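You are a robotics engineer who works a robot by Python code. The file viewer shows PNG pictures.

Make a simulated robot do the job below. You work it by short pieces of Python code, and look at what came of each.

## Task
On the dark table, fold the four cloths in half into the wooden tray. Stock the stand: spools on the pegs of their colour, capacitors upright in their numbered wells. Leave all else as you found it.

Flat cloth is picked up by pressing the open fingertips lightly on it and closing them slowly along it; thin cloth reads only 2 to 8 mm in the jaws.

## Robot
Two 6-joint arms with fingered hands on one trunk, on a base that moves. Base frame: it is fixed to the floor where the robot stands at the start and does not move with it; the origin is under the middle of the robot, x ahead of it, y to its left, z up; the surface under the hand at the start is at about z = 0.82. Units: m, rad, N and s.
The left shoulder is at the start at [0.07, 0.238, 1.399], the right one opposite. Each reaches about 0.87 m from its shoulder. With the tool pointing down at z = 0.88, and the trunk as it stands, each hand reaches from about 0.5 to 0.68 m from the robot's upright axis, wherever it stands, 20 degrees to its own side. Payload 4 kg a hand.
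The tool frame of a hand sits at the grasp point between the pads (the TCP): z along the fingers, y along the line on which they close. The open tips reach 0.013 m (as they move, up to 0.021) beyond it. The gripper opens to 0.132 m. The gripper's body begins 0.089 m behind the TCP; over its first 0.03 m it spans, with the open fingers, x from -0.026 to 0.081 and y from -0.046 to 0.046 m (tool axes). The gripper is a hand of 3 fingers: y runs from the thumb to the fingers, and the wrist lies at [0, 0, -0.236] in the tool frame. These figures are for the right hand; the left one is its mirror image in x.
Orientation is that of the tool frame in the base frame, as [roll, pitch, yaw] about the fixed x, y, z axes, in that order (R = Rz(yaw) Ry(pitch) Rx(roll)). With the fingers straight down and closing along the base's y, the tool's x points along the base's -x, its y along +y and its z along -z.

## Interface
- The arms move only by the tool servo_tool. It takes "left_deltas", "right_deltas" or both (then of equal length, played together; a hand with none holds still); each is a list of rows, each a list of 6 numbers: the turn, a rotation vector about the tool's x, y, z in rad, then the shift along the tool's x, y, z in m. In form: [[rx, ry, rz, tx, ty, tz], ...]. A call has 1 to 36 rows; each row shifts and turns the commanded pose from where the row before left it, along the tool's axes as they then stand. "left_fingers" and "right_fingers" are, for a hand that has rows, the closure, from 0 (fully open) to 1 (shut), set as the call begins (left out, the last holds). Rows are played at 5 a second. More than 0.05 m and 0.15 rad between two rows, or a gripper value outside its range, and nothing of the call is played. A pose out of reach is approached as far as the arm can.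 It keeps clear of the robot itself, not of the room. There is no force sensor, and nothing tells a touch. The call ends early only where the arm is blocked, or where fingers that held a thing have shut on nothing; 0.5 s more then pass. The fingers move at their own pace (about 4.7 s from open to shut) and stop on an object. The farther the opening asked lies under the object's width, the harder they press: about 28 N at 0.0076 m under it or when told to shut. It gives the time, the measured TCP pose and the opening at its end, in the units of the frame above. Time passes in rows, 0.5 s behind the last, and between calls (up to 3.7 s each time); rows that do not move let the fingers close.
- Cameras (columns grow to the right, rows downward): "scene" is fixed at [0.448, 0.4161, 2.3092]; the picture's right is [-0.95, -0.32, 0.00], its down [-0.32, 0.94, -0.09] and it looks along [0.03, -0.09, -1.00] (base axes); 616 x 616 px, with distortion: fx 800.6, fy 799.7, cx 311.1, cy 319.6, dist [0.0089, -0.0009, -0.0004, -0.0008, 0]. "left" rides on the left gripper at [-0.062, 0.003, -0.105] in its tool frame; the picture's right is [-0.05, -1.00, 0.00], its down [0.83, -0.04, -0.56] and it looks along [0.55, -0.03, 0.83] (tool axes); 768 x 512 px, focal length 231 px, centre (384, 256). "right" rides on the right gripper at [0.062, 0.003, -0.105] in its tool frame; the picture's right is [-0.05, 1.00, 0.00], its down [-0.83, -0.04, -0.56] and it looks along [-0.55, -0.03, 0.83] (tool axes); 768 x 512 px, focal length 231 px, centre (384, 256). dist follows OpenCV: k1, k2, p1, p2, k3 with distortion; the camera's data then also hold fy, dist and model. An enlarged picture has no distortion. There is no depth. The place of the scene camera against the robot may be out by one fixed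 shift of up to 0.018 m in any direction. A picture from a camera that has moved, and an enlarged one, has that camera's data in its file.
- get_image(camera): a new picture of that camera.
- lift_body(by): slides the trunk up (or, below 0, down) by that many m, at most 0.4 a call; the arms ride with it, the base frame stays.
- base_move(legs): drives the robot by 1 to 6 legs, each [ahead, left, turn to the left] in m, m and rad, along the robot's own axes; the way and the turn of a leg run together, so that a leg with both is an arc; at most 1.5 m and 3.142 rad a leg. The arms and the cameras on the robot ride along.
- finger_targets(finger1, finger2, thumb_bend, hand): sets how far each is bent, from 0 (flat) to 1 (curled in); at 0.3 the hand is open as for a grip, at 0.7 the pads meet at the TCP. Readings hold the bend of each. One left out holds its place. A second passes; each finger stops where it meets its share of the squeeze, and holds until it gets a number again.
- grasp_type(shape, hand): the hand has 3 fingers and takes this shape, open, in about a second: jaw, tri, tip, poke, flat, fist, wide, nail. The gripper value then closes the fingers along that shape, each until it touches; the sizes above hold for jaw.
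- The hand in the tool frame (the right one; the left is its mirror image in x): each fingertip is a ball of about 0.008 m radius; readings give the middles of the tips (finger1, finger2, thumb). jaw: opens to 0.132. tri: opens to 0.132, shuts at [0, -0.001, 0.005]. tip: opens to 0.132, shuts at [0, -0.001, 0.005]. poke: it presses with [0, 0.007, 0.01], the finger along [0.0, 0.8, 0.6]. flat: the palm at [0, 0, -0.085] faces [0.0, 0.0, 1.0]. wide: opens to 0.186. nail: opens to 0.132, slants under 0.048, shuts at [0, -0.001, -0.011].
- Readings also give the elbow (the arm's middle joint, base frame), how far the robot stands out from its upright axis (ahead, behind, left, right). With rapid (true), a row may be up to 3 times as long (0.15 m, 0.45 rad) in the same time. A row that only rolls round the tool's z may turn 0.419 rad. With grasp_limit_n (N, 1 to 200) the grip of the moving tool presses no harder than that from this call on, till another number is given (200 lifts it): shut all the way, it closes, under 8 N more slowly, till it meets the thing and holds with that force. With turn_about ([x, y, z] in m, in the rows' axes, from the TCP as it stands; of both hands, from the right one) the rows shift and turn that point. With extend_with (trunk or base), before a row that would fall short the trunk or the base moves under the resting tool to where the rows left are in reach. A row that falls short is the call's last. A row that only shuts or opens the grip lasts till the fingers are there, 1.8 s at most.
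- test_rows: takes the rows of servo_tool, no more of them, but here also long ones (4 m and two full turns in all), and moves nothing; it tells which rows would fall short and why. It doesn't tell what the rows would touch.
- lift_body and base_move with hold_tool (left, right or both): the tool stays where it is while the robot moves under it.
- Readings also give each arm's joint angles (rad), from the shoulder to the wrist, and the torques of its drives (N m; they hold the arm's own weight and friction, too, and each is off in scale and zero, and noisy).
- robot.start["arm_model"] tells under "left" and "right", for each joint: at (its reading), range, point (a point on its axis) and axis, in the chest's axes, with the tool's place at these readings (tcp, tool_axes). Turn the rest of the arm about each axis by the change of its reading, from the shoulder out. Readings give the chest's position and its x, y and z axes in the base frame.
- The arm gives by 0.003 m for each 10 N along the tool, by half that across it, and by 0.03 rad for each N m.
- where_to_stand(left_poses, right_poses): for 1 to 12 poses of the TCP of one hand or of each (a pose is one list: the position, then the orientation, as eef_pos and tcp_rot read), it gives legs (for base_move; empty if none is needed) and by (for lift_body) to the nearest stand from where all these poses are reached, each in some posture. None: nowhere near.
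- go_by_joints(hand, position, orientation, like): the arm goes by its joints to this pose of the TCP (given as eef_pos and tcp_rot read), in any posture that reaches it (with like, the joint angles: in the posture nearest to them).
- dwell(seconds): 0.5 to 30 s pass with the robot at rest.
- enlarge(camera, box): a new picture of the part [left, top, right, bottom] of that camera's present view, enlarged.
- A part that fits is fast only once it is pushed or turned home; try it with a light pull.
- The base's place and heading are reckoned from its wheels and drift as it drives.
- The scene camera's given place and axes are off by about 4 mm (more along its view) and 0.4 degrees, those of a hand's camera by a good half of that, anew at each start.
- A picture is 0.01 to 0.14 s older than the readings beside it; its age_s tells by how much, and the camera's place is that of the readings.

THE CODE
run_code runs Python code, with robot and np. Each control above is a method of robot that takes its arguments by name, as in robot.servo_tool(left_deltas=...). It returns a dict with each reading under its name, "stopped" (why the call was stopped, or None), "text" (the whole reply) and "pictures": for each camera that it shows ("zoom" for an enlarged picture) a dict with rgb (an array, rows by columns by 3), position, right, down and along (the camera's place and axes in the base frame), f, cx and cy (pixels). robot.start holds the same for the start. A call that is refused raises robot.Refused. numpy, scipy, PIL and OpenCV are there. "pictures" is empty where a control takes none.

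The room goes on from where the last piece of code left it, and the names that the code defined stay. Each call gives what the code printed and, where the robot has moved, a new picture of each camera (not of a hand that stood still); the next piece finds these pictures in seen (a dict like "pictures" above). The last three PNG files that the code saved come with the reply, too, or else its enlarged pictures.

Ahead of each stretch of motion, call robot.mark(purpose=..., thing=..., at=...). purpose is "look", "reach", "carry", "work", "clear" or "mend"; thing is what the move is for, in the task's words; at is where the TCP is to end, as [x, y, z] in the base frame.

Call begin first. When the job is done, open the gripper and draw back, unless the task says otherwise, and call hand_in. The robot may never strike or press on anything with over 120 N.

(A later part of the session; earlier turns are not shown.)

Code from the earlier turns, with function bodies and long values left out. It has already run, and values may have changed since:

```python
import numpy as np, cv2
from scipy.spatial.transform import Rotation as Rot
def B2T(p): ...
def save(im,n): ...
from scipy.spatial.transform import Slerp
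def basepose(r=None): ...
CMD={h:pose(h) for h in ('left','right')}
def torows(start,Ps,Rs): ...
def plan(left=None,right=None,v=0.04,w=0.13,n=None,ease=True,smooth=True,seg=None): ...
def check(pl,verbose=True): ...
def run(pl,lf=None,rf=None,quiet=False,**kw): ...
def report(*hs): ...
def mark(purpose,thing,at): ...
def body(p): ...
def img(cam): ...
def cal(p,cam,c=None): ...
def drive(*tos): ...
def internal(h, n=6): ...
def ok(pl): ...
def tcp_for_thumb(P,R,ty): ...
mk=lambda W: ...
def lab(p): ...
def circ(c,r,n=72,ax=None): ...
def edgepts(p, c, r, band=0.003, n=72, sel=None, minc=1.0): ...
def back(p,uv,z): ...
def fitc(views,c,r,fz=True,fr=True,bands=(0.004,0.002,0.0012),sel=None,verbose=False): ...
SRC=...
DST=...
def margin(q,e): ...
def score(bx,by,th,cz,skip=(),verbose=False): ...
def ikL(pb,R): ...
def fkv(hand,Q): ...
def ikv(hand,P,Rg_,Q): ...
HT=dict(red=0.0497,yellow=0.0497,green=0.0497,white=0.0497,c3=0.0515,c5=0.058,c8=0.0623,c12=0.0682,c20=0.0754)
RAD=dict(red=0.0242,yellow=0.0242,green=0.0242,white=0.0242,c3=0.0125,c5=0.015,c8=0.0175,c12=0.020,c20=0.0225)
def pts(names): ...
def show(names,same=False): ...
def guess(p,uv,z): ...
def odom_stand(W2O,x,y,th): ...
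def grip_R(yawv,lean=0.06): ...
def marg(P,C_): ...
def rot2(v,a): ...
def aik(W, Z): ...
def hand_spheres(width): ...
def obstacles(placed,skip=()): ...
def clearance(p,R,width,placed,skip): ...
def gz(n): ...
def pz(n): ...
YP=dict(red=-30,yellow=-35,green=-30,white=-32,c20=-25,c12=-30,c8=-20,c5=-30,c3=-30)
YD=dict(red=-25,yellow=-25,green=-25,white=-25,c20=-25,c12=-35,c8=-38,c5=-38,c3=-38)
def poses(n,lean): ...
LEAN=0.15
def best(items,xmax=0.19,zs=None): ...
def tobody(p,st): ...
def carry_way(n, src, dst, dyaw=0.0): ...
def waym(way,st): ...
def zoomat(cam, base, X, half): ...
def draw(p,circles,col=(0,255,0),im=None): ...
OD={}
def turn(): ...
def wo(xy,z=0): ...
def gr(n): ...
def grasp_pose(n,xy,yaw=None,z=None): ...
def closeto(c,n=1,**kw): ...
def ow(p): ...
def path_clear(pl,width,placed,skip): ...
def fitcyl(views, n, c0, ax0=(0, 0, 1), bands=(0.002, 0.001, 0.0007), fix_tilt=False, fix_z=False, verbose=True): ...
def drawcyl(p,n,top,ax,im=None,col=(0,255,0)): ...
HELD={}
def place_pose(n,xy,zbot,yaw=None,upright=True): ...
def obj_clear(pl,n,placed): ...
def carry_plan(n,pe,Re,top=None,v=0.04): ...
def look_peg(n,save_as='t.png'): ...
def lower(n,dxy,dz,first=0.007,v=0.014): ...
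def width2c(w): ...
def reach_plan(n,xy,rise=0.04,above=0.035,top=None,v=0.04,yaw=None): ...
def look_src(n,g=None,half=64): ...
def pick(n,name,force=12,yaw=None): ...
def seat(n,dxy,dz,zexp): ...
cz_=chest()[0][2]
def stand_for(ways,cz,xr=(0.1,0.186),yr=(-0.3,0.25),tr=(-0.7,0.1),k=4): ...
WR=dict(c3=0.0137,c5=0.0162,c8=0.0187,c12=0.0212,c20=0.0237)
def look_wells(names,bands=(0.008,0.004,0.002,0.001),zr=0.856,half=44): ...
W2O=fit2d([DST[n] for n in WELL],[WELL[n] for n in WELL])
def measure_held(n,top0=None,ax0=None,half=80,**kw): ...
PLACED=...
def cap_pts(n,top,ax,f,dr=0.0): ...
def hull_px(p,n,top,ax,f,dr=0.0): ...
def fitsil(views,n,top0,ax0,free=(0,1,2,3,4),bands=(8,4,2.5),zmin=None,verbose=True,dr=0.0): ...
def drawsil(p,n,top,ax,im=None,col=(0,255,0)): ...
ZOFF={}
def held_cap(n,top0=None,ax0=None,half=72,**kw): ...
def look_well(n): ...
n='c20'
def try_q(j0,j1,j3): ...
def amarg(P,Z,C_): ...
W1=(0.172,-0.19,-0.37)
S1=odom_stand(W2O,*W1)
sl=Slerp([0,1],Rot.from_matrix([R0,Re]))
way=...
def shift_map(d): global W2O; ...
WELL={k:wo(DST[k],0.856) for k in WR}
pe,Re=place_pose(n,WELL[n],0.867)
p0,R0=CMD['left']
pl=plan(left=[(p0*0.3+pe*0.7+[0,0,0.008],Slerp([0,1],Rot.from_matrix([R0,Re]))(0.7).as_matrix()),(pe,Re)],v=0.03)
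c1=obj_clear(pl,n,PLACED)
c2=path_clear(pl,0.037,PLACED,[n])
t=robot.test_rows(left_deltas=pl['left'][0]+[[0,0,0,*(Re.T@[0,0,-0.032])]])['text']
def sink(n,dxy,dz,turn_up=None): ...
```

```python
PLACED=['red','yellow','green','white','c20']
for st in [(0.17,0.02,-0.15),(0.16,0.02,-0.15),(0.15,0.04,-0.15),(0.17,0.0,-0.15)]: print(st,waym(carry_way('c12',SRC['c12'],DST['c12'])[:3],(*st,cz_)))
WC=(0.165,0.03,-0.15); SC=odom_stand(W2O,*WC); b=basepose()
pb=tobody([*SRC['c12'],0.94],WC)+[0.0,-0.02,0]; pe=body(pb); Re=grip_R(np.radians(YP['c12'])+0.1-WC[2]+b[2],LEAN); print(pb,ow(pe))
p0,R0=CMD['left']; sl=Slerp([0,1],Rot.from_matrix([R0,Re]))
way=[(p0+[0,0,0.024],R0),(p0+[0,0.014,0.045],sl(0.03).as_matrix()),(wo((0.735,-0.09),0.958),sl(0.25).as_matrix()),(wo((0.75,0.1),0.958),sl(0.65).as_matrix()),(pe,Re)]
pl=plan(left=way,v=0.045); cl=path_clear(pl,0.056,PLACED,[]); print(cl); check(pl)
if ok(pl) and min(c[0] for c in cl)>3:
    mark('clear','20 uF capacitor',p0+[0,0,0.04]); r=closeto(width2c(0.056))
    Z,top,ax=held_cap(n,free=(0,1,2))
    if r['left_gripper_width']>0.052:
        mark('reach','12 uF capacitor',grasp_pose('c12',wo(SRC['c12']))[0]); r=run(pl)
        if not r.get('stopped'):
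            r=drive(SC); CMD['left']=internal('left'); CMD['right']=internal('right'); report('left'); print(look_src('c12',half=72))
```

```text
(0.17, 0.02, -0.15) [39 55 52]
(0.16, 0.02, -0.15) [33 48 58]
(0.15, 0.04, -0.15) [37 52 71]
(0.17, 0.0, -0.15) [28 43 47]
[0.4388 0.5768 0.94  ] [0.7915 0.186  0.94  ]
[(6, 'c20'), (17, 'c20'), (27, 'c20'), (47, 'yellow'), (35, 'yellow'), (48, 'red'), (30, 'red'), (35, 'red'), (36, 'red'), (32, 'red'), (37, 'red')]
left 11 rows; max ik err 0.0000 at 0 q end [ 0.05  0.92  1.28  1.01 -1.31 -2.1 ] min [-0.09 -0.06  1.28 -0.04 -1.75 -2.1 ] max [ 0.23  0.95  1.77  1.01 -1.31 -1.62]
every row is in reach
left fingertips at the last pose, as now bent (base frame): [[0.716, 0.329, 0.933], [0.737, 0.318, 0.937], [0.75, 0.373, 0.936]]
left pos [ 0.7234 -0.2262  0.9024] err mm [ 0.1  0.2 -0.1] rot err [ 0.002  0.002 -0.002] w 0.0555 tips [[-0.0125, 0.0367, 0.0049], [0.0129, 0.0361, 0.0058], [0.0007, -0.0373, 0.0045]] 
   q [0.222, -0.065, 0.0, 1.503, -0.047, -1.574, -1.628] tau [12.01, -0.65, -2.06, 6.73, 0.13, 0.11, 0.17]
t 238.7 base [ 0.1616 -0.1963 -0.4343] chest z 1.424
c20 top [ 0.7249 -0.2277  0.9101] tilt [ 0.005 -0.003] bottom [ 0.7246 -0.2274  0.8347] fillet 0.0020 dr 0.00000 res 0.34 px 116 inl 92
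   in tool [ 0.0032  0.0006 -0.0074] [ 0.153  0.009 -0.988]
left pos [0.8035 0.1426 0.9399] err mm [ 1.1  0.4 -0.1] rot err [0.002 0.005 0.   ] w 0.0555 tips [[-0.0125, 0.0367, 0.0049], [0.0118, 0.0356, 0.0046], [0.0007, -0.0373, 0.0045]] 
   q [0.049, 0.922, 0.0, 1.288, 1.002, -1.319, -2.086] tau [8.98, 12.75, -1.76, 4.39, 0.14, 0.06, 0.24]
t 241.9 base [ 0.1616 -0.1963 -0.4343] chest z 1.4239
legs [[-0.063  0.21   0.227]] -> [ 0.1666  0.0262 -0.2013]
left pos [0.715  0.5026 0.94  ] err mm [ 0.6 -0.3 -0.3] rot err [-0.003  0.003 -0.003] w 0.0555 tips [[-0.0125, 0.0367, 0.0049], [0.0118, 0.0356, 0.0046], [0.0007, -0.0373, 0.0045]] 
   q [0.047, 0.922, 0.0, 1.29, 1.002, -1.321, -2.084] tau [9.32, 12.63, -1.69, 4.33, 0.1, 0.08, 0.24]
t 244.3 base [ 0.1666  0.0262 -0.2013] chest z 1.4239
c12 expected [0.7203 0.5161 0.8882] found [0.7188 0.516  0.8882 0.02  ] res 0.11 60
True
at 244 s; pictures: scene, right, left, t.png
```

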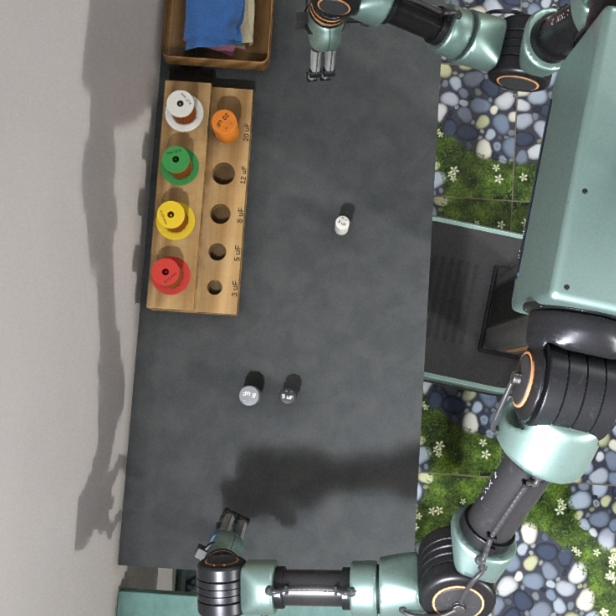

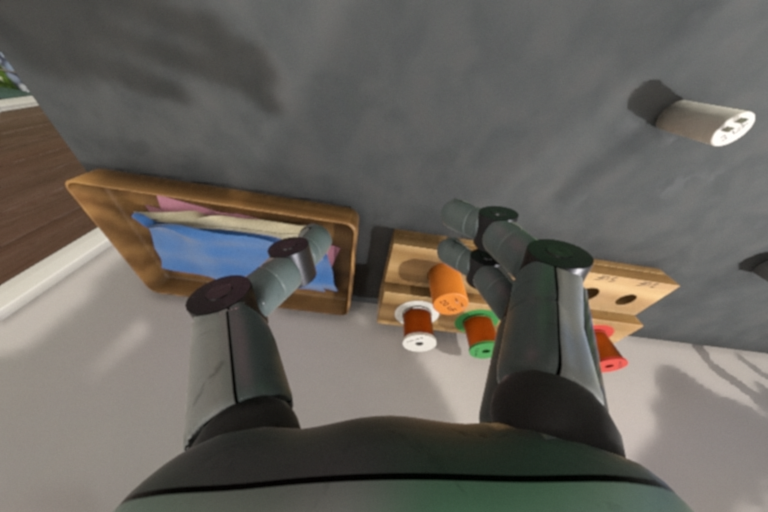

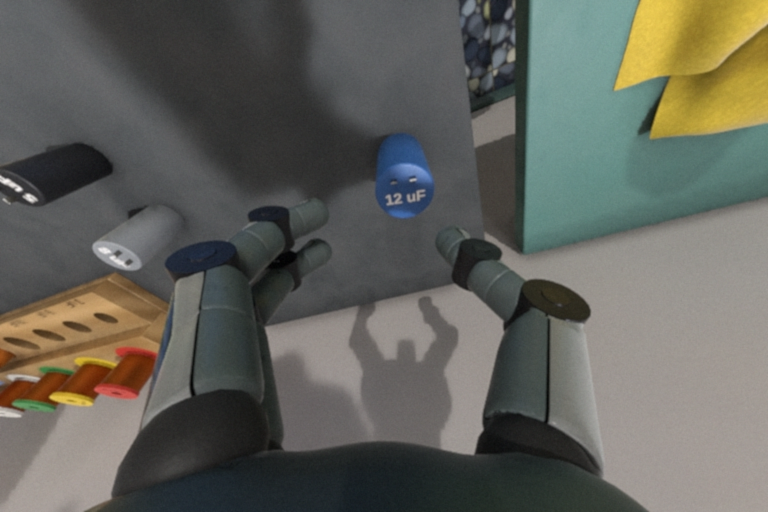

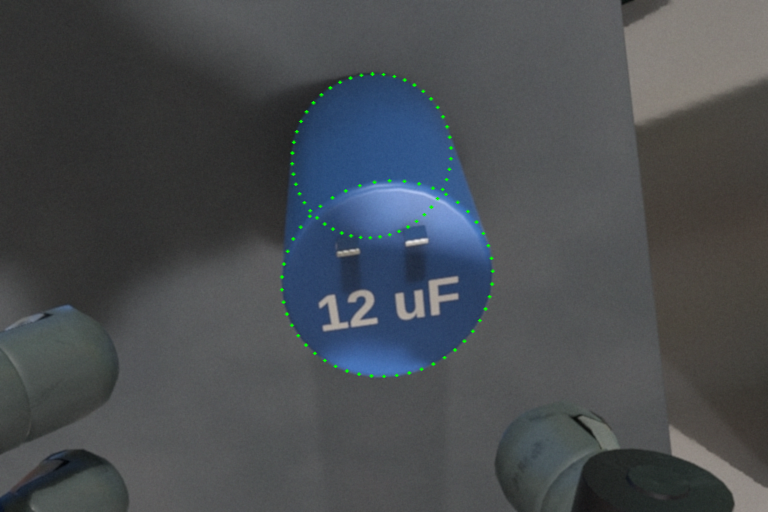

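```python
def pick_cap(n,name,force=14,yaw=None):
    p,Rg=grasp_pose(n,OD[n],yaw); p=p-[0.0003,0,0.0002]; p0=CMD['left'][0]
    way=[(p,Rg)] if np.linalg.norm((p-p0)[:2])<0.003 else [(np.r_[p[:2],p[2]+0.032],Rg),(p,Rg)]
    pl=plan(left=way,v=0.018)
    if not ok(pl): return False
    mark('reach',name,p); r=run(pl,quiet=True)
    if r.get('stopped'): return False
    g=OD[n].copy(); g[2]+=0.0007
    Z,top,ax=held_cap(n,g,np.array([0,0,1.]),free=(0,1,2)); save(drawsil(Z,n,top,ax),'t.png')
    if np.linalg.norm(top-g)>0.0025: print('not where expected'); return False
    r=closeto(1.0,grasp_limit_n=force)
    Z,top,ax=held_cap(n); ZOFF[n]=top[2]-HT[n]-0.82; save(drawsil(Z,n,top,ax),'t.png')
    a=RAD[n]+0.008; wexp=a+np.sqrt(a*a-0.012**2)-0.016-0.004
    return abs(r['left_gripper_width']-wexp)<0.005 and ax[2]>0.998
shift_map(OD['c12'][:2]-wo(SRC['c12'])[:2])
n='c12'; print(pick_cap(n,'12 uF capacitor'))
```

```text
c12 top [0.7183 0.5167 0.8901] tilt [0. 0.] bottom [0.7183 0.5167 0.8219] fillet 0.0020 dr 0.00000 res 0.39 px 136 inl 116
   in tool [ 0.002   0.     -0.0107] [ 0.149  0.004 -0.989]
left pos [0.7176 0.5172 0.8793] err mm [-0.3 -0.1 -0.7] rot err [-0.003  0.002 -0.004] w 0.0324 tips [[-0.0119, 0.025, 0.0056], [0.0113, 0.0241, 0.0047], [-0.0002, -0.0257, 0.0042]] 
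   q [0.168, 0.794, 0.0, 1.002, 0.922, -1.234, -2.388] tau [9.46, 13.13, -1.93, 5.16, 0.36, 0.26, 0.11]
t 248.4 base [ 0.1666  0.026  -0.2013] chest z 1.4239
c12 top [0.717  0.5157 0.8902] tilt [ 0.007 -0.009] bottom [0.7165 0.5164 0.822 ] fillet 0.0020 dr 0.00000 res 0.33 px 142 inl 122
   in tool [ 0.0019  0.0016 -0.0107] [ 0.16   0.008 -0.987]
True
at 248 s; pictures: scene, left, t.png
```

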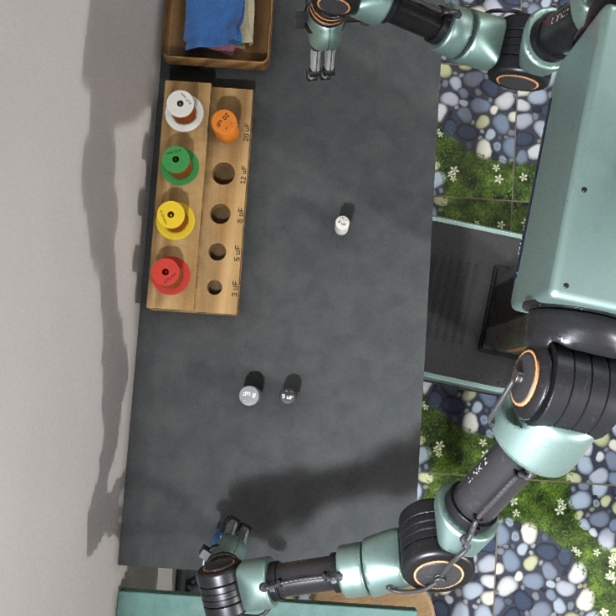

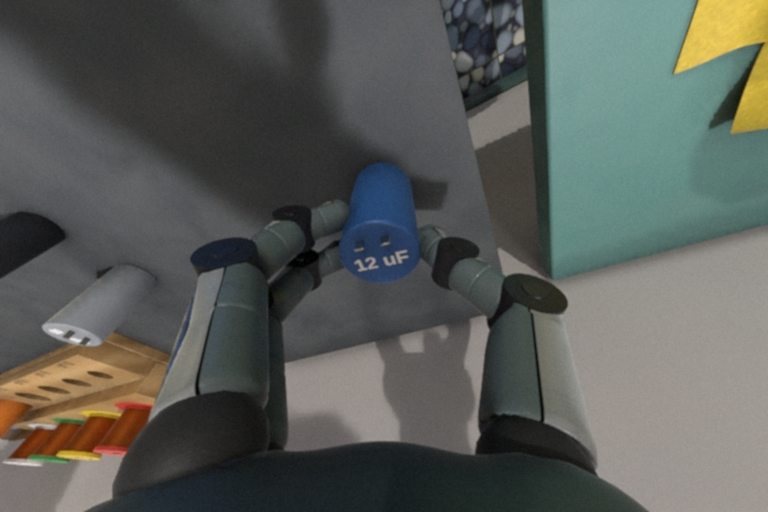

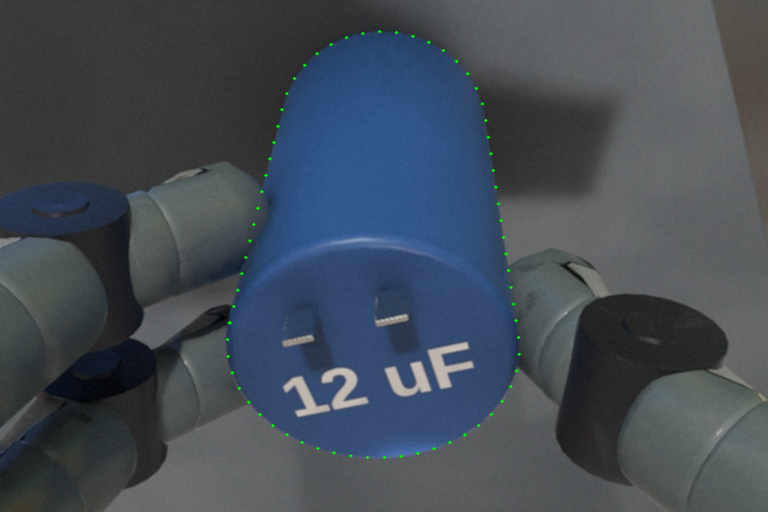

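```python
HT.update(c12=0.070,c20=0.076,c8=0.064,c5=0.058,c3=0.052)
Z,top,ax=held_cap(n); ZOFF[n]=top[2]-HT[n]-0.82; print('zoff',ZOFF[n])
YD.update(c12=-38)
print([(y,*clearance(np.r_[DST[n],0.8793+0.0142],grip_R(np.radians(y),LEAN),0.05,PLACED,[n])) for y in (-55,-50,-45,-40,-35,-30)])
b=basepose(); print('true stand',ow([b[0],b[1],0]),b[2]-turn())
ways=carry_way('c12',SRC['c12'],DST['c12'])[4:]+sum([carry_way(k,SRC[k],DST[k]) for k in ('c8','c5','c3')],[])
WD=stand_for(ways,cz_,yr=(-0.4,0.1),tr=(-0.6,0.2)); print(waym(ways,WD))
```

```text
c12 top [0.7163 0.516  0.8904] tilt [-0.011 -0.   ] bottom [0.7171 0.516  0.8204] fillet 0.0020 dr 0.00000 res 0.24 px 153 inl 139
   in tool [ 0.0013  0.0018 -0.0111] [ 0.141  0.01  -0.99 ]
zoff 0.0004425172250123177
[(-55, 6, 'back'), (-50, 7, 'back'), (-45, 9, 'back'), (-40, 10, 'back'), (-35, 9, 'c20'), (-30, 5, 'c20')]
true stand [0.1649 0.0336 0.    ] -0.14380534585173244
[ 0.12  -0.2   -0.125  1.424] 0.042
[ 0.12  -0.19  -0.125  1.424] 0.041
[ 0.11  -0.18  -0.15   1.424] 0.041
[ 0.115 -0.18  -0.15   1.424] 0.041
[60 49 50 45 61 79 77 63 74 56 67 51 43 88 69 71 53 71 70 47 52 71 60 42]
at 248 s; pictures: 967_zoom.png
```

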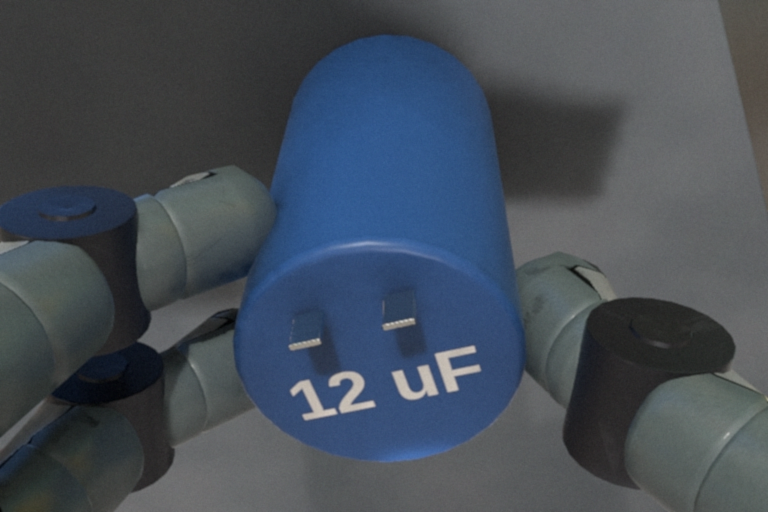

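```python
HT['c12']=0.0692; Z,top,ax=held_cap(n); ZOFF[n]=top[2]-HT[n]-0.82; print('zoff',ZOFF[n])
WD=(0.12,-0.2,-0.125); SD=odom_stand(W2O,*WD)
pe,Re=place_pose(n,wo((0.762,0.195)),0.895,yaw=np.radians(YD[n])-0.02); p0,R0=CMD['left']; sl=Slerp([0,1],Rot.from_matrix([R0,Re]))
way=[(p0+[0,0,0.025],R0),(wo((0.705,0.51),p0[2]+0.058),sl(0.12).as_matrix()),(wo((0.745,0.36),p0[2]+0.076),sl(0.55).as_matrix()),(pe,Re)]
pl=plan(left=way,v=0.04); c1=obj_clear(pl,n,PLACED); c2=path_clear(pl,0.033,PLACED,[n]); print(c1,c2)
if ok(pl) and min(c[0] for c in c1+c2)>10:
    mark('carry','12 uF capacitor',wo(DST[n],0.894)); r=run(pl)
    if not r.get('stopped'):
        r=drive(SD); CMD['left']=internal('left'); CMD['right']=internal('right'); report('left')
        WELL=look_wells(['c3','c5','c8','c12'])
```

```text
c12 top [0.7165 0.5159 0.8904] tilt [-0.005 -0.004] bottom [0.7168 0.5162 0.8212] fillet 0.0020 dr 0.00000 res 0.22 px 153 inl 140
   in tool [ 0.0014  0.0018 -0.011 ] [ 0.147  0.01  -0.989]
zoff 0.001205288407008176
[(222, 'c8'), (213, 'c8'), (178, 'c8'), (148, 'c8'), (117, 'c8'), (90, 'c8'), (68, 'c8'), (57, 'c8'), (60, 'c8'), (74, 'back'), (44, 'back'), (30, 'back')] [(155, 'wall'), (151, 'wall'), (136, 'wall'), (124, 'wall'), (112, 'wall'), (94, 'c8'), (77, 'c8'), (69, 'c8'), (75, 'c8'), (78, 'wall'), (74, 'back'), (68, 'red')]
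left pos [0.7725 0.1539 0.9538] err mm [-0.7 -0.1  0.7] rot err [-0.     0.004 -0.003] w 0.0324 tips [[-0.0119, 0.025, 0.0056], [0.0113, 0.0241, 0.0047], [-0.0002, -0.0257, 0.0042]] 
   q [0.408, 0.075, 0.0, 1.405, 0.157, -1.691, -2.105] tau [15.06, 1.52, -1.89, 7.06, 0.24, 0.17, 0.17]
t 252.0 base [ 0.1666  0.026  -0.2013] chest z 1.4239
legs [[-0.013 -0.238  0.019]] -> [ 0.1076 -0.2107 -0.1793]
left pos [ 0.7109 -0.0711  0.9538] err mm [-0.2 -0.6  0. ] rot err [-0.    -0.001  0.   ] w 0.0324 tips [[-0.0119, 0.025, 0.0056], [0.0113, 0.0241, 0.0047], [-0.0002, -0.0257, 0.0042]] 
   q [0.408, 0.075, 0.0, 1.403, 0.155, -1.691, -2.105] tau [15.7, 0.94, -2.03, 6.96, 0.17, 0.23, 0.15]
t 254.3 base [ 0.1076 -0.2107 -0.1793] chest z 1.4239
c3 [0.7418 0.0643 0.856 ] [0.7423 0.0612 0.856  0.0137] res 0.09 72 free r [0.7424 0.0612 0.856  0.0136]
c5 [ 0.7377 -0.0013  0.856 ] [ 0.7382 -0.0039  0.856   0.0162] res 0.07 72 free r [ 0.7383 -0.004   0.856   0.0161]
c8 [ 0.7334 -0.0718  0.856 ] [ 0.7338 -0.0743  0.856   0.0187] res 0.20 34 free r [ 0.7338 -0.0744  0.856   0.0188]
c12 [ 0.7287 -0.1473  0.856 ] [ 0.7304 -0.1493  0.856   0.0212] res 0.31 25 free r [ 0.7304 -0.1494  0.856   0.0213]
at 254 s; pictures: scene, right, left, t.png
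```

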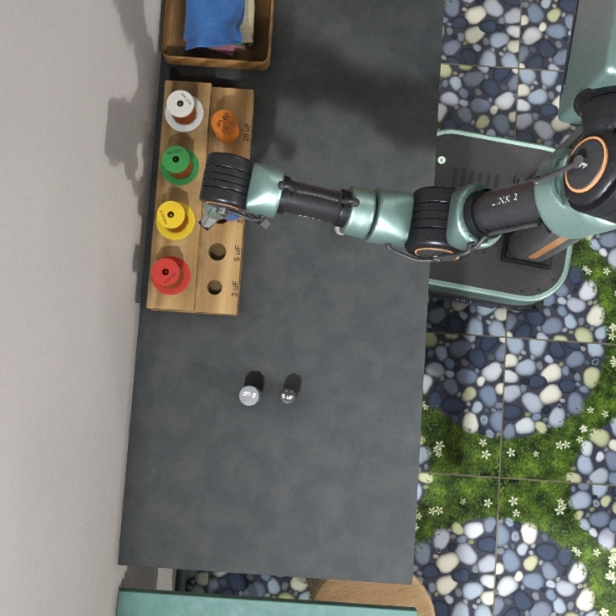

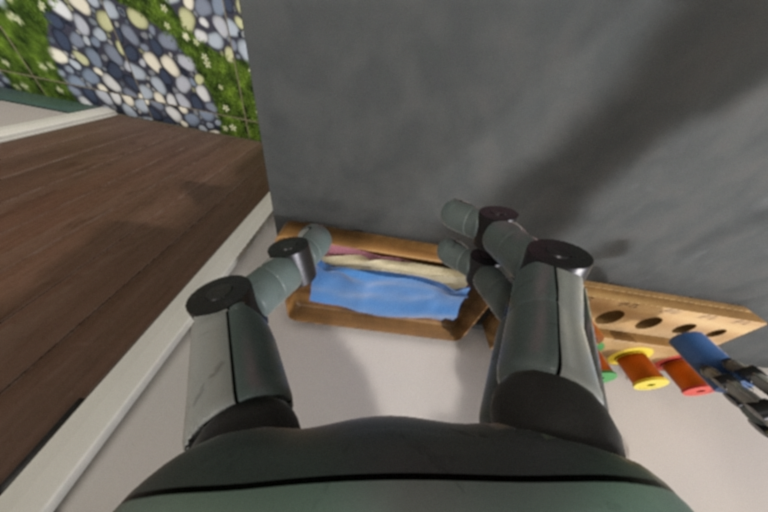

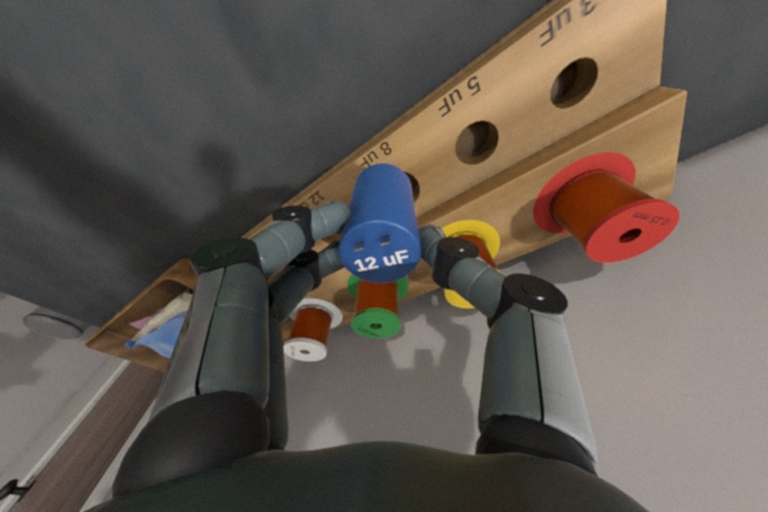

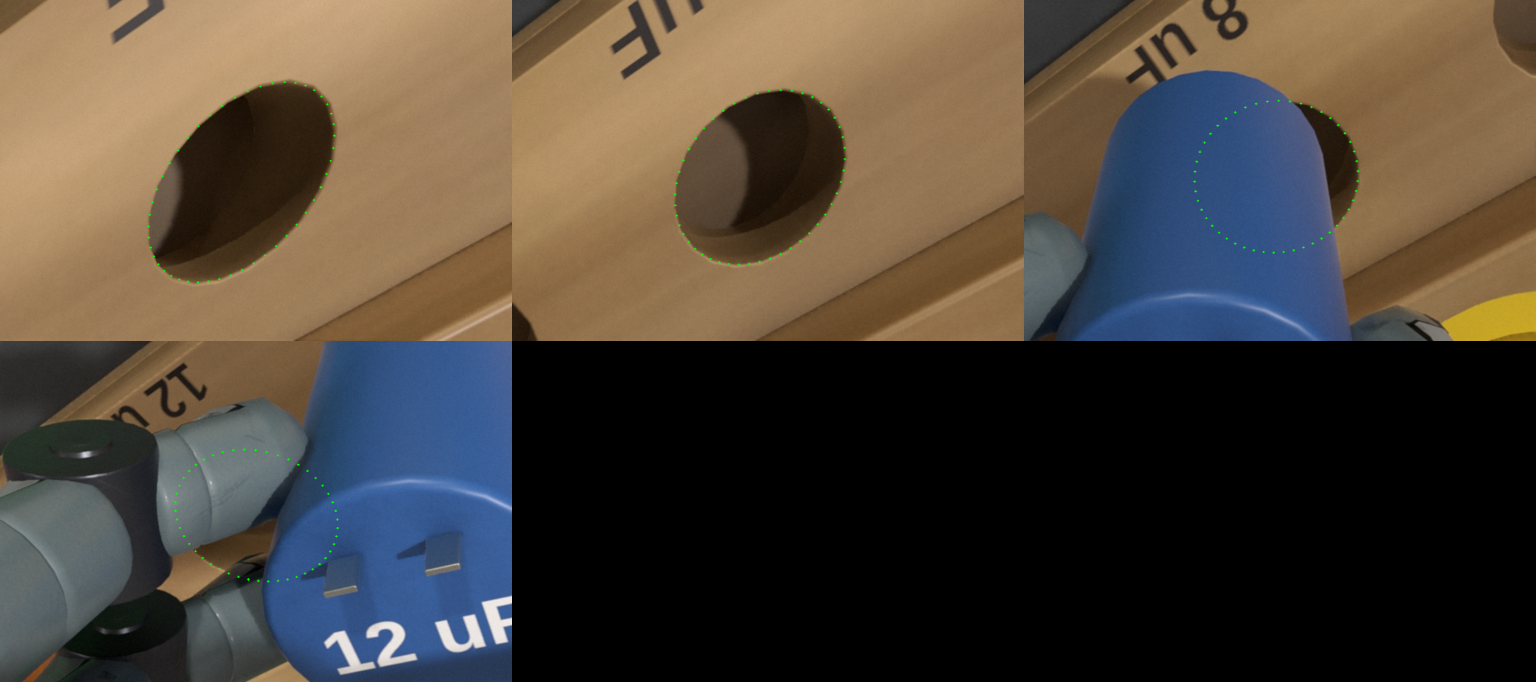

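```python
shift_map([0.0005,-0.0022]); WELL={k:wo(DST[k],0.856) for k in WR}
_lw=look_well
def look_well(n):
    wl,bot,ax=_lw(n); o=B2T(cal(img('left'),'left')['position']); bt=o+(bot-o)*(1+ZOFF[n]/(o[2]-bot[2]))
    print('corrected bottom - well (mm)',((bt-wl)*1000).round(1)); return wl,bt,ax
Z,top,ax=held_cap(n)
pe,Re=place_pose(n,WELL[n],0.867+ZOFF[n]); pe[0]-=0.0004; p0,R0=CMD['left']
pl=plan(left=[(p0*0.25+pe*0.75+[0,0,0.011],Slerp([0,1],Rot.from_matrix([R0,Re]))(0.75).as_matrix()),(pe,Re)],v=0.03)
c1=obj_clear(pl,n,PLACED); c2=path_clear(pl,0.033,PLACED,[n]); print(c1,c2)
t=robot.test_rows(left_deltas=pl['left'][0]+[[0,0,0,*(Re.T@[0,0,-0.033])]])['text']; print(t[:30])
if 'short' not in t and min(c[0] for c in c1+c2)>4:
    mark('carry','12 uF capacitor',pe+[0,0,-0.033]); r=run(pl); wl,bot,ax=look_well(n)
```

```text
c12 top [ 0.7095 -0.0721  0.965 ] tilt [-0.004  0.003] bottom [ 0.7098 -0.0723  0.8958] fillet 0.0020 dr 0.00000 res 0.23 px 154 inl 136
   in tool [ 0.0012  0.0018 -0.0112] [ 0.139  0.011 -0.99 ]
[(34, 'front'), (32, 'front'), (25, 'back'), (16, 'front'), (7, 'front')] [(53, 'yellow'), (51, 'yellow'), (50, 'green'), (33, 'c20'), (23, 'c20')]
every row is in reach
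left fin
left pos [ 0.7304 -0.1488  0.9252] err mm [ 0.2 -0.3 -1. ] rot err [-0.001  0.001 -0.   ] w 0.0324 tips [[-0.0119, 0.025, 0.0056], [0.0113, 0.0241, 0.0047], [0.0, -0.0237, 0.004]] 
   q [0.522, -0.093, 0.0, 1.136, -0.003, -1.539, -2.066] tau [16.38, -1.33, -1.97, 7.49, 0.18, 0.23, 0.18]
t 255.6 base [ 0.1076 -0.2108 -0.1793] chest z 1.4239
c12 top [ 0.7294 -0.1498  0.9364] tilt [ 0.004 -0.001] bottom [ 0.7291 -0.1498  0.8672] fillet 0.0020 dr 0.00000 res 0.23 px 153 inl 146
   in tool [ 0.0015  0.0016 -0.0111] [ 0.143  0.01  -0.99 ]
well [ 0.7295 -0.1495  0.856   0.0212] expected [ 0.7292 -0.1495  0.856 ] res 0.08 33
bottom - well (mm) [-0.3 -0.3 11.2]
corrected bottom - well (mm) [ 0.1 -0.7 10. ]
at 256 s; pictures: scene, left, t.png
```

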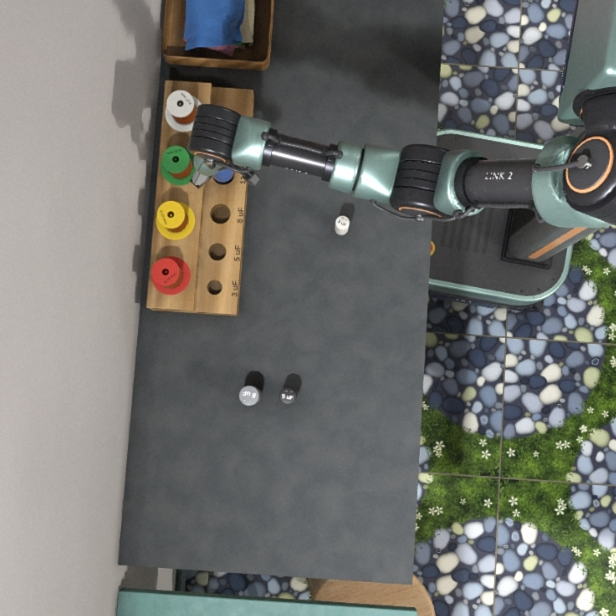

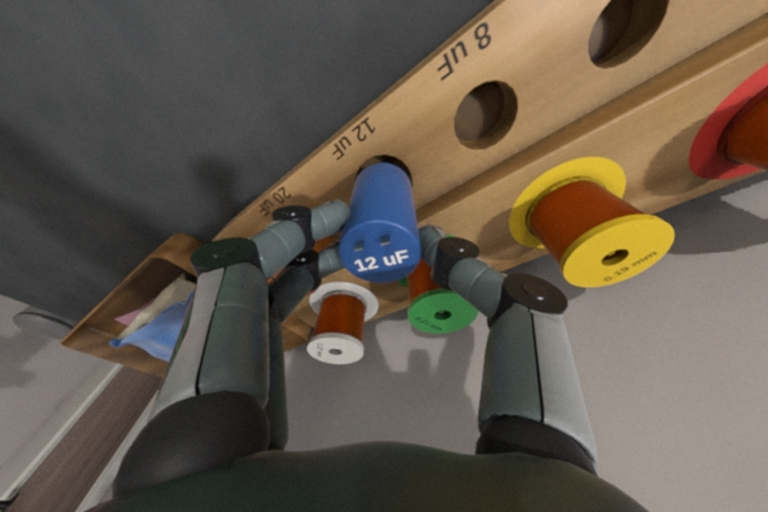

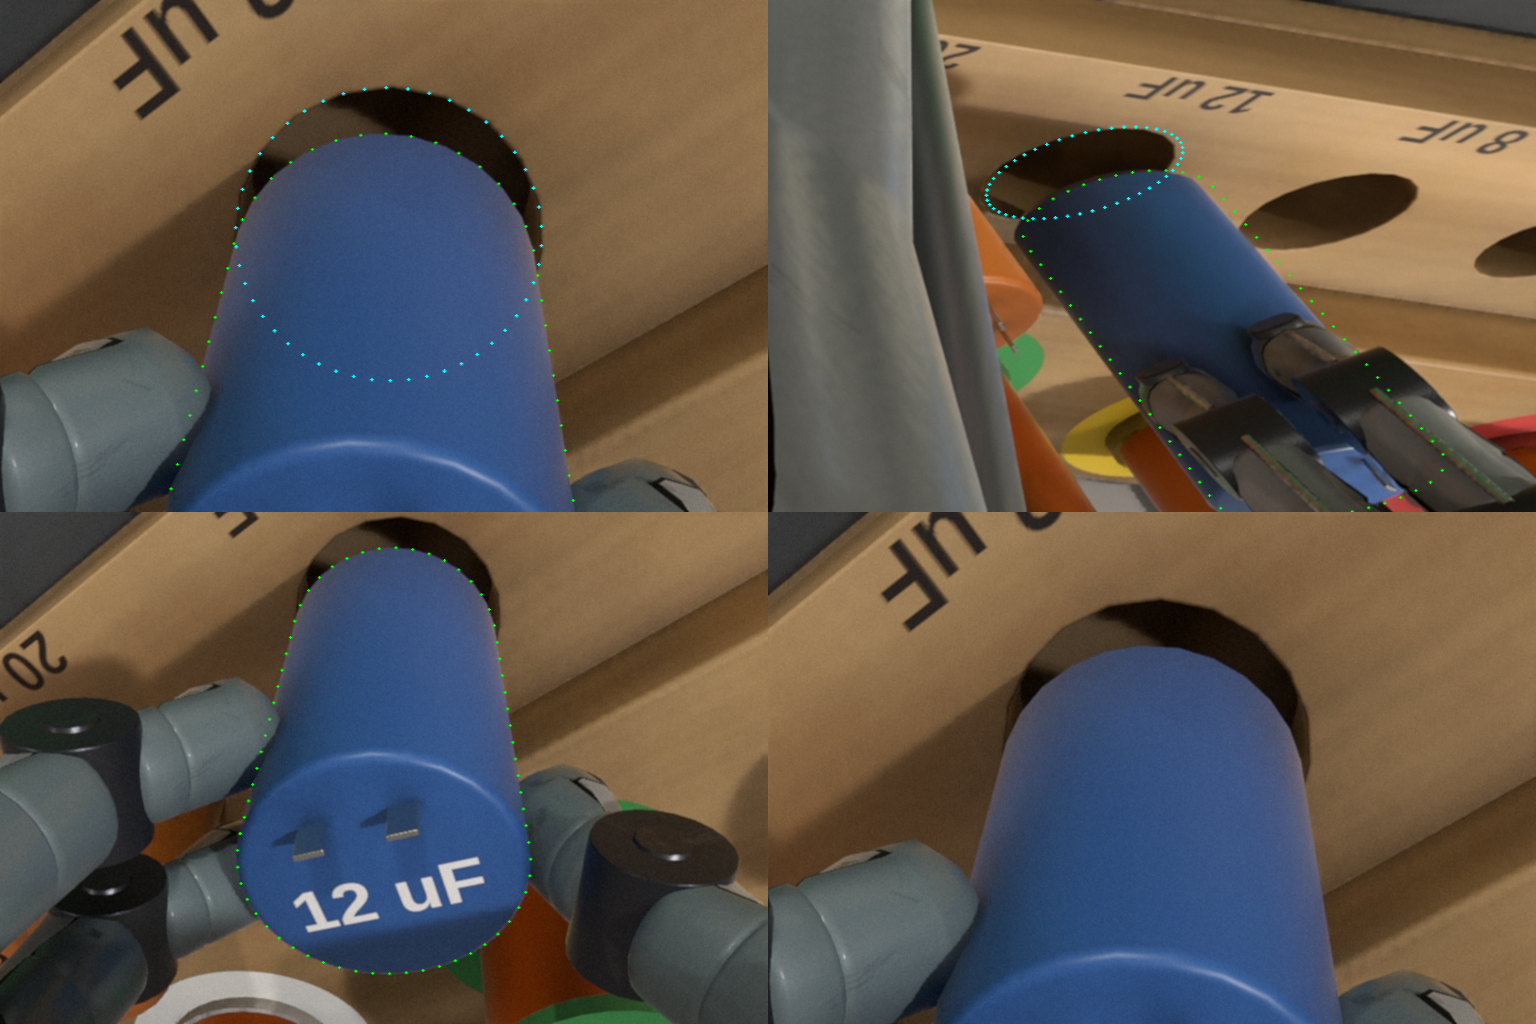

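```python
def next_cap(n,name,m,mname,w):
    global PLACED
    PLACED=PLACED+[n]
    pl=reach_plan(m,wo(SRC[m]),rise=0.042,v=0.04,above=0.028); cl=path_clear(pl,w,PLACED,[]); print(cl)
    if ok(pl) and min(c[0] for c in cl)>2:
        mark('clear',name,CMD['left'][0]+[0,0,0.04]); r=closeto(width2c(w))
        Z,top,ax=held_cap(n,free=(0,1,2)); print('bottom after release %.4f'%(top[2]-HT[n]-ZOFF[n]))
        if r['left_gripper_width']>w-0.003:
            mark('reach',mname,grasp_pose(m,wo(SRC[m]))[0]); r=run(pl); return look_src(m,half=64)
if sink(n,[0.0,0.0004],-0.032):
    print(next_cap('c12','12 uF capacitor','c8','8 uF capacitor',0.049))
```

```text
left pos [ 0.7304 -0.1481  0.8939] err mm [ 0.2  0.  -0.3] rot err [-0.002 -0.003 -0.   ] w 0.0324 tips [[-0.0119, 0.025, 0.0056], [0.0113, 0.0241, 0.0047], [0.0, -0.0237, 0.004]] 
   q [0.527, -0.086, 0.0, 1.03, 0.003, -1.436, -2.07] tau [15.87, -1.46, -1.76, 7.29, 0.25, 0.14, 0.19]
t 257.4 base [ 0.1076 -0.2108 -0.1793] chest z 1.4239
c12 top [ 0.7292 -0.1489  0.9051] tilt [ 0.001 -0.   ] bottom [ 0.7291 -0.1488  0.8359] fillet 0.0020 dr 0.00000 res 0.23 px 114 inl 94
   in tool [ 0.0012  0.0015 -0.0112] [ 0.143  0.01  -0.99 ]
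slip 0.3 mm bottom z 0.8347
[(5, 'c12'), (13, 'c12'), (24, 'c12'), (47, 'c12'), (60, 'red'), (63, 'red'), (74, 'front'), (76, 'front'), (76, 'front'), (50, 'c8'), (40, 'c8'), (29, 'c8'), (19, 'c8')]
left pos [ 0.7302 -0.148   0.8944] err mm [-0.   0.1  0.2] rot err [-0.002 -0.003 -0.   ] w 0.0489 tips [[-0.0113, 0.0331, 0.0049], [0.0121, 0.0327, 0.0049], [0.0, -0.0337, 0.0031]] 
   q [0.527, -0.086, 0.0, 1.031, 0.003, -1.438, -2.07] tau [16.29, -1.04, -1.9, 6.36, 0.24, 0.13, 0.19]
t 258.5 base [ 0.1076 -0.2108 -0.1793] chest z 1.424
c12 top [ 0.7291 -0.1488  0.9043] tilt [ 0.001 -0.   ] bottom [ 0.729  -0.1488  0.8351] fillet 0.0020 dr 0.00000 res 0.36 px 119 inl 106
   in tool [ 0.001   0.0014 -0.0098] [ 0.143  0.01  -0.99 ]
bottom after release 0.8339
left pos [0.674  0.2611 0.919 ] err mm [-0.2  1.5 -1. ] rot err [-0.007 -0.001 -0.001] w 0.0495 tips [[-0.0113, 0.0331, 0.0049], [0.0121, 0.0327, 0.0049], [0.0, -0.0337, 0.0031]] 
   q [0.194, 0.789, 0.0, 1.155, 0.857, -1.335, -2.101] tau [9.76, 11.87, -1.91, 5.28, 0.11, 0.11, 0.25]
t 261.7 base [ 0.1076 -0.2108 -0.1793] chest z 1.424
c8 expected [0.6751 0.2582 0.884 ] found [0.6753 0.2575 0.884  0.0175] res 0.16 56
True
at 262 s; pictures: scene, left, seat.png, t.png
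```

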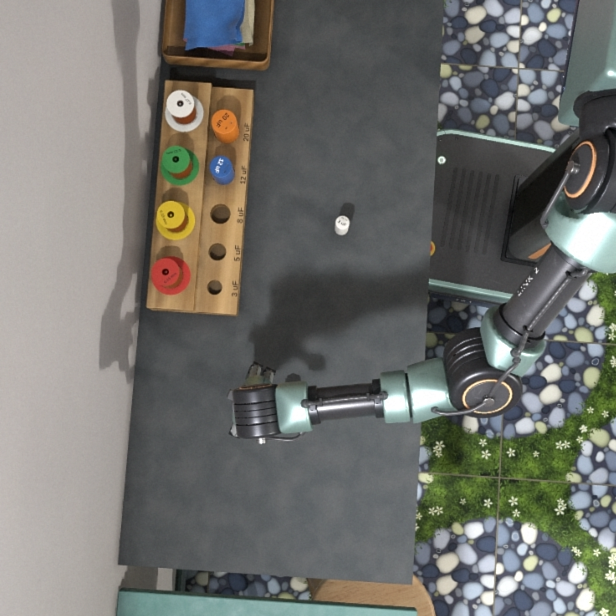

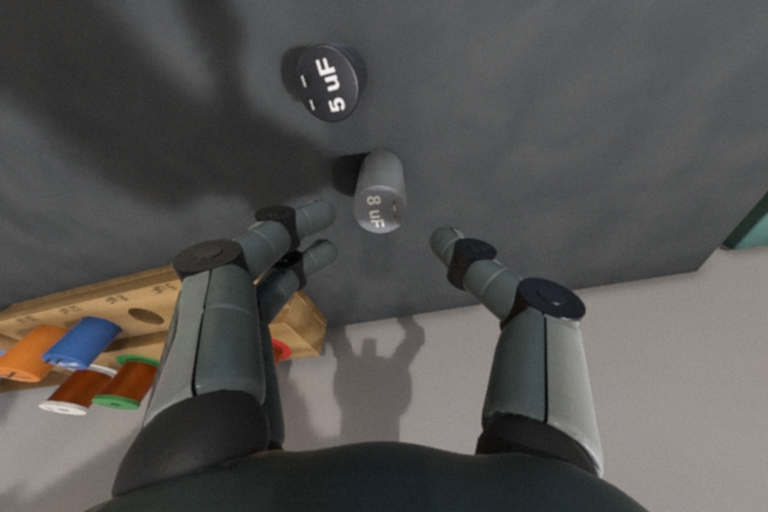

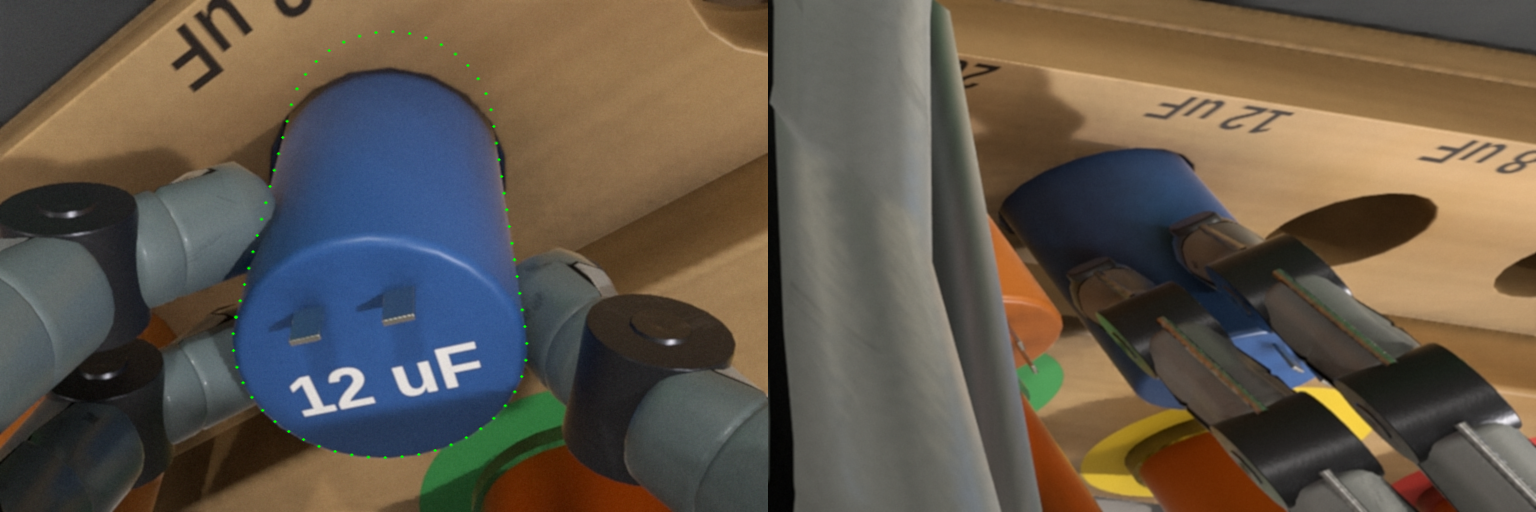

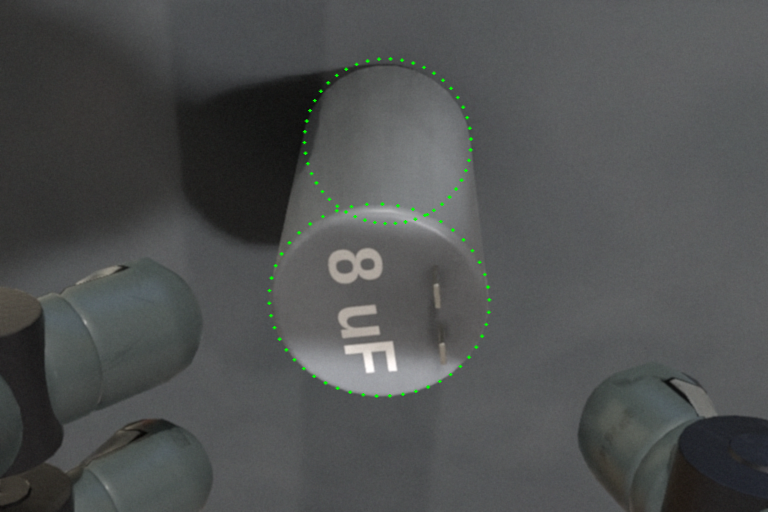

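```python
def refine_src(n,hs):
    L=cal(img('left'),'left'); Z=zoomat('left',L,OD[n]+[0,0,-0.02],56); best=None; o=B2T(L['position']); g0=OD[n].copy()
    for h in hs:
        HT[n]=h; g=o+(g0-o)*(0.82+h-o[2])/(g0[2]-o[2]); top,ax,x=fitsil([Z],n,g,np.array([0,0,1.]),free=(0,1,3,4),verbose=False)
        u=(top-o)[:2]/np.linalg.norm((top-o)[:2]); s=float(x[3:5]@u); print(h,top.round(4),x[3:5].round(3))
        if best is None or abs(s)<best[0]: best=(abs(s),h,top-ax*h*0.3)
    HT[n]=best[1]; OD[n]=np.r_[best[2][:2],0.82+best[1]]; print(n,'height',HT[n],OD[n].round(4))
def carry_cap(n,name,w,via):
    pe,Re=place_pose(n,WELL[n],0.867+ZOFF[n]); pe[0]-=0.0002; p0,R0=CMD['left']; sl=Slerp([0,1],Rot.from_matrix([R0,Re]))
    way=[(p0+[0,0,0.025],R0)]+[(wo(xy,p0[2]+dz),sl(u).as_matrix()) for xy,dz,u in via]+[(pe,Re)]
    pl=plan(left=way,v=0.035); c1=obj_clear(pl,n,PLACED); c2=path_clear(pl,w,PLACED,[n]); print(c1,c2)
    t=robot.test_rows(left_deltas=pl['left'][0]+[[0,0,0,*(Re.T@[0,0,-0.033])]])['text']; print(t[:30])
    if 'short' not in t and min(c[0] for c in c1+c2)>4:
        mark('carry',name,pe+[0,0,-0.033]); r=run(pl); return look_well(n)
n='c8'; refine_src(n,[0.062,0.0625,0.063,0.0635,0.064])
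print([(y,*clearance(np.r_[DST[n],gz(n)+0.0142],grip_R(np.radians(y),LEAN),0.043,PLACED,[n])) for y in (-55,-50,-45,-40,-35,-30)])
if pick_cap(n,'8 uF capacitor'):
    wl,bot,ax=carry_cap(n,'8 uF capacitor',0.028,[((0.668,0.265),0.056,0.1),((0.70,0.15),0.066,0.5),((0.731,0.0),0.062,0.92)])
```

```text
0.062 [0.678  0.2563 0.882 ] [ 0.039 -0.014]
0.0625 [0.6776 0.2565 0.8825] [ 0.031 -0.01 ]
0.063 [0.6772 0.2569 0.883 ] [ 0.023 -0.003]
0.0635 [0.6767 0.2571 0.8835] [ 0.015 -0.   ]
0.064 [0.6762 0.2572 0.884 ] [0.006 0.002]
c8 height 0.064 [0.6761 0.2571 0.884 ]
[(-55, 3, 'yellow'), (-50, 7, 'back'), (-45, 8, 'back'), (-40, 10, 'back'), (-35, 8, 'c12'), (-30, 5, 'c12')]
c8 top [0.6758 0.2571 0.8844] tilt [0. 0.] bottom [0.6758 0.2571 0.8204] fillet 0.0020 dr 0.00000 res 0.23 px 134 inl 126
   in tool [ 0.0027  0.0012 -0.0092] [ 0.151  0.006 -0.988]
left pos [0.6752 0.2587 0.8746] err mm [ 0.2  0.3 -1.2] rot err [-0.006  0.    -0.001] w 0.0273 tips [[-0.0125, 0.0209, 0.0049], [0.0116, 0.0223, 0.0054], [0.0001, -0.0218, 0.0042]] 
   q [0.248, 0.703, 0.0, 0.995, 0.787, -1.248, -2.187] tau [11.09, 11.13, -1.89, 5.28, 0.22, 0.16, 0.14]
t 265.5 base [ 0.1076 -0.2108 -0.1793] chest z 1.4239
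c8 top [0.6756 0.2565 0.8845] tilt [-0.003 -0.009] bottom [0.6758 0.2571 0.8205] fillet 0.0020 dr 0.00000 res 0.27 px 141 inl 127
   in tool [ 0.0028  0.0019 -0.0096] [ 0.153  0.015 -0.988]
[(37, 'c5'), (38, 'c5'), (52, 'c5'), (68, 'front'), (39, 'front'), (26, 'front'), (27, 'front'), (26, 'front'), (26, 'front'), (25, 'front'), (23, 'front'), (15, 'front'), (6, 'front')] [(27, 'c5'), (37, 'c5'), (64, 'c5'), (85, 'front'), (72, 'front'), (67, 'front'), (67, 'front'), (64, 'red'), (51, 'red'), (49, 'red'), (45, 'yellow'), (31, 'yellow'), (25, 'c12')]
every row is in reach
left fin
left pos [ 0.7341 -0.0718  0.9216] err mm [0.2 0.1 0. ] rot err [-0.006  0.001  0.002] w 0.0273 tips [[-0.0125, 0.0209, 0.0049], [0.0116, 0.0223, 0.0054], [0.0001, -0.0218, 0.0042]] 
   q [0.475, 0.077, 0.0, 1.201, 0.169, -1.55, -2.129] tau [15.51, 1.79, -1.96, 6.81, 0.33, 0.2, 0.15]
t 269.1 base [ 0.1076 -0.2108 -0.1793] chest z 1.4239
c8 top [ 0.7339 -0.0736  0.9316] tilt [-0.     0.009] bottom [ 0.7339 -0.0741  0.8676] fillet 0.0020 dr 0.00000 res 0.23 px 142 inl 120
   in tool [ 0.0026  0.0016 -0.0097] [ 0.15   0.014 -0.989]
well [ 0.7341 -0.0742  0.856   0.0187] expected [ 0.7339 -0.074   0.856 ] res 0.06 32
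bottom - well (mm) [-0.2  0.  11.6]
corrected bottom - well (mm) [ 0.  -0.1 11.1]
at 269 s; pictures: scene, left, t.png
```

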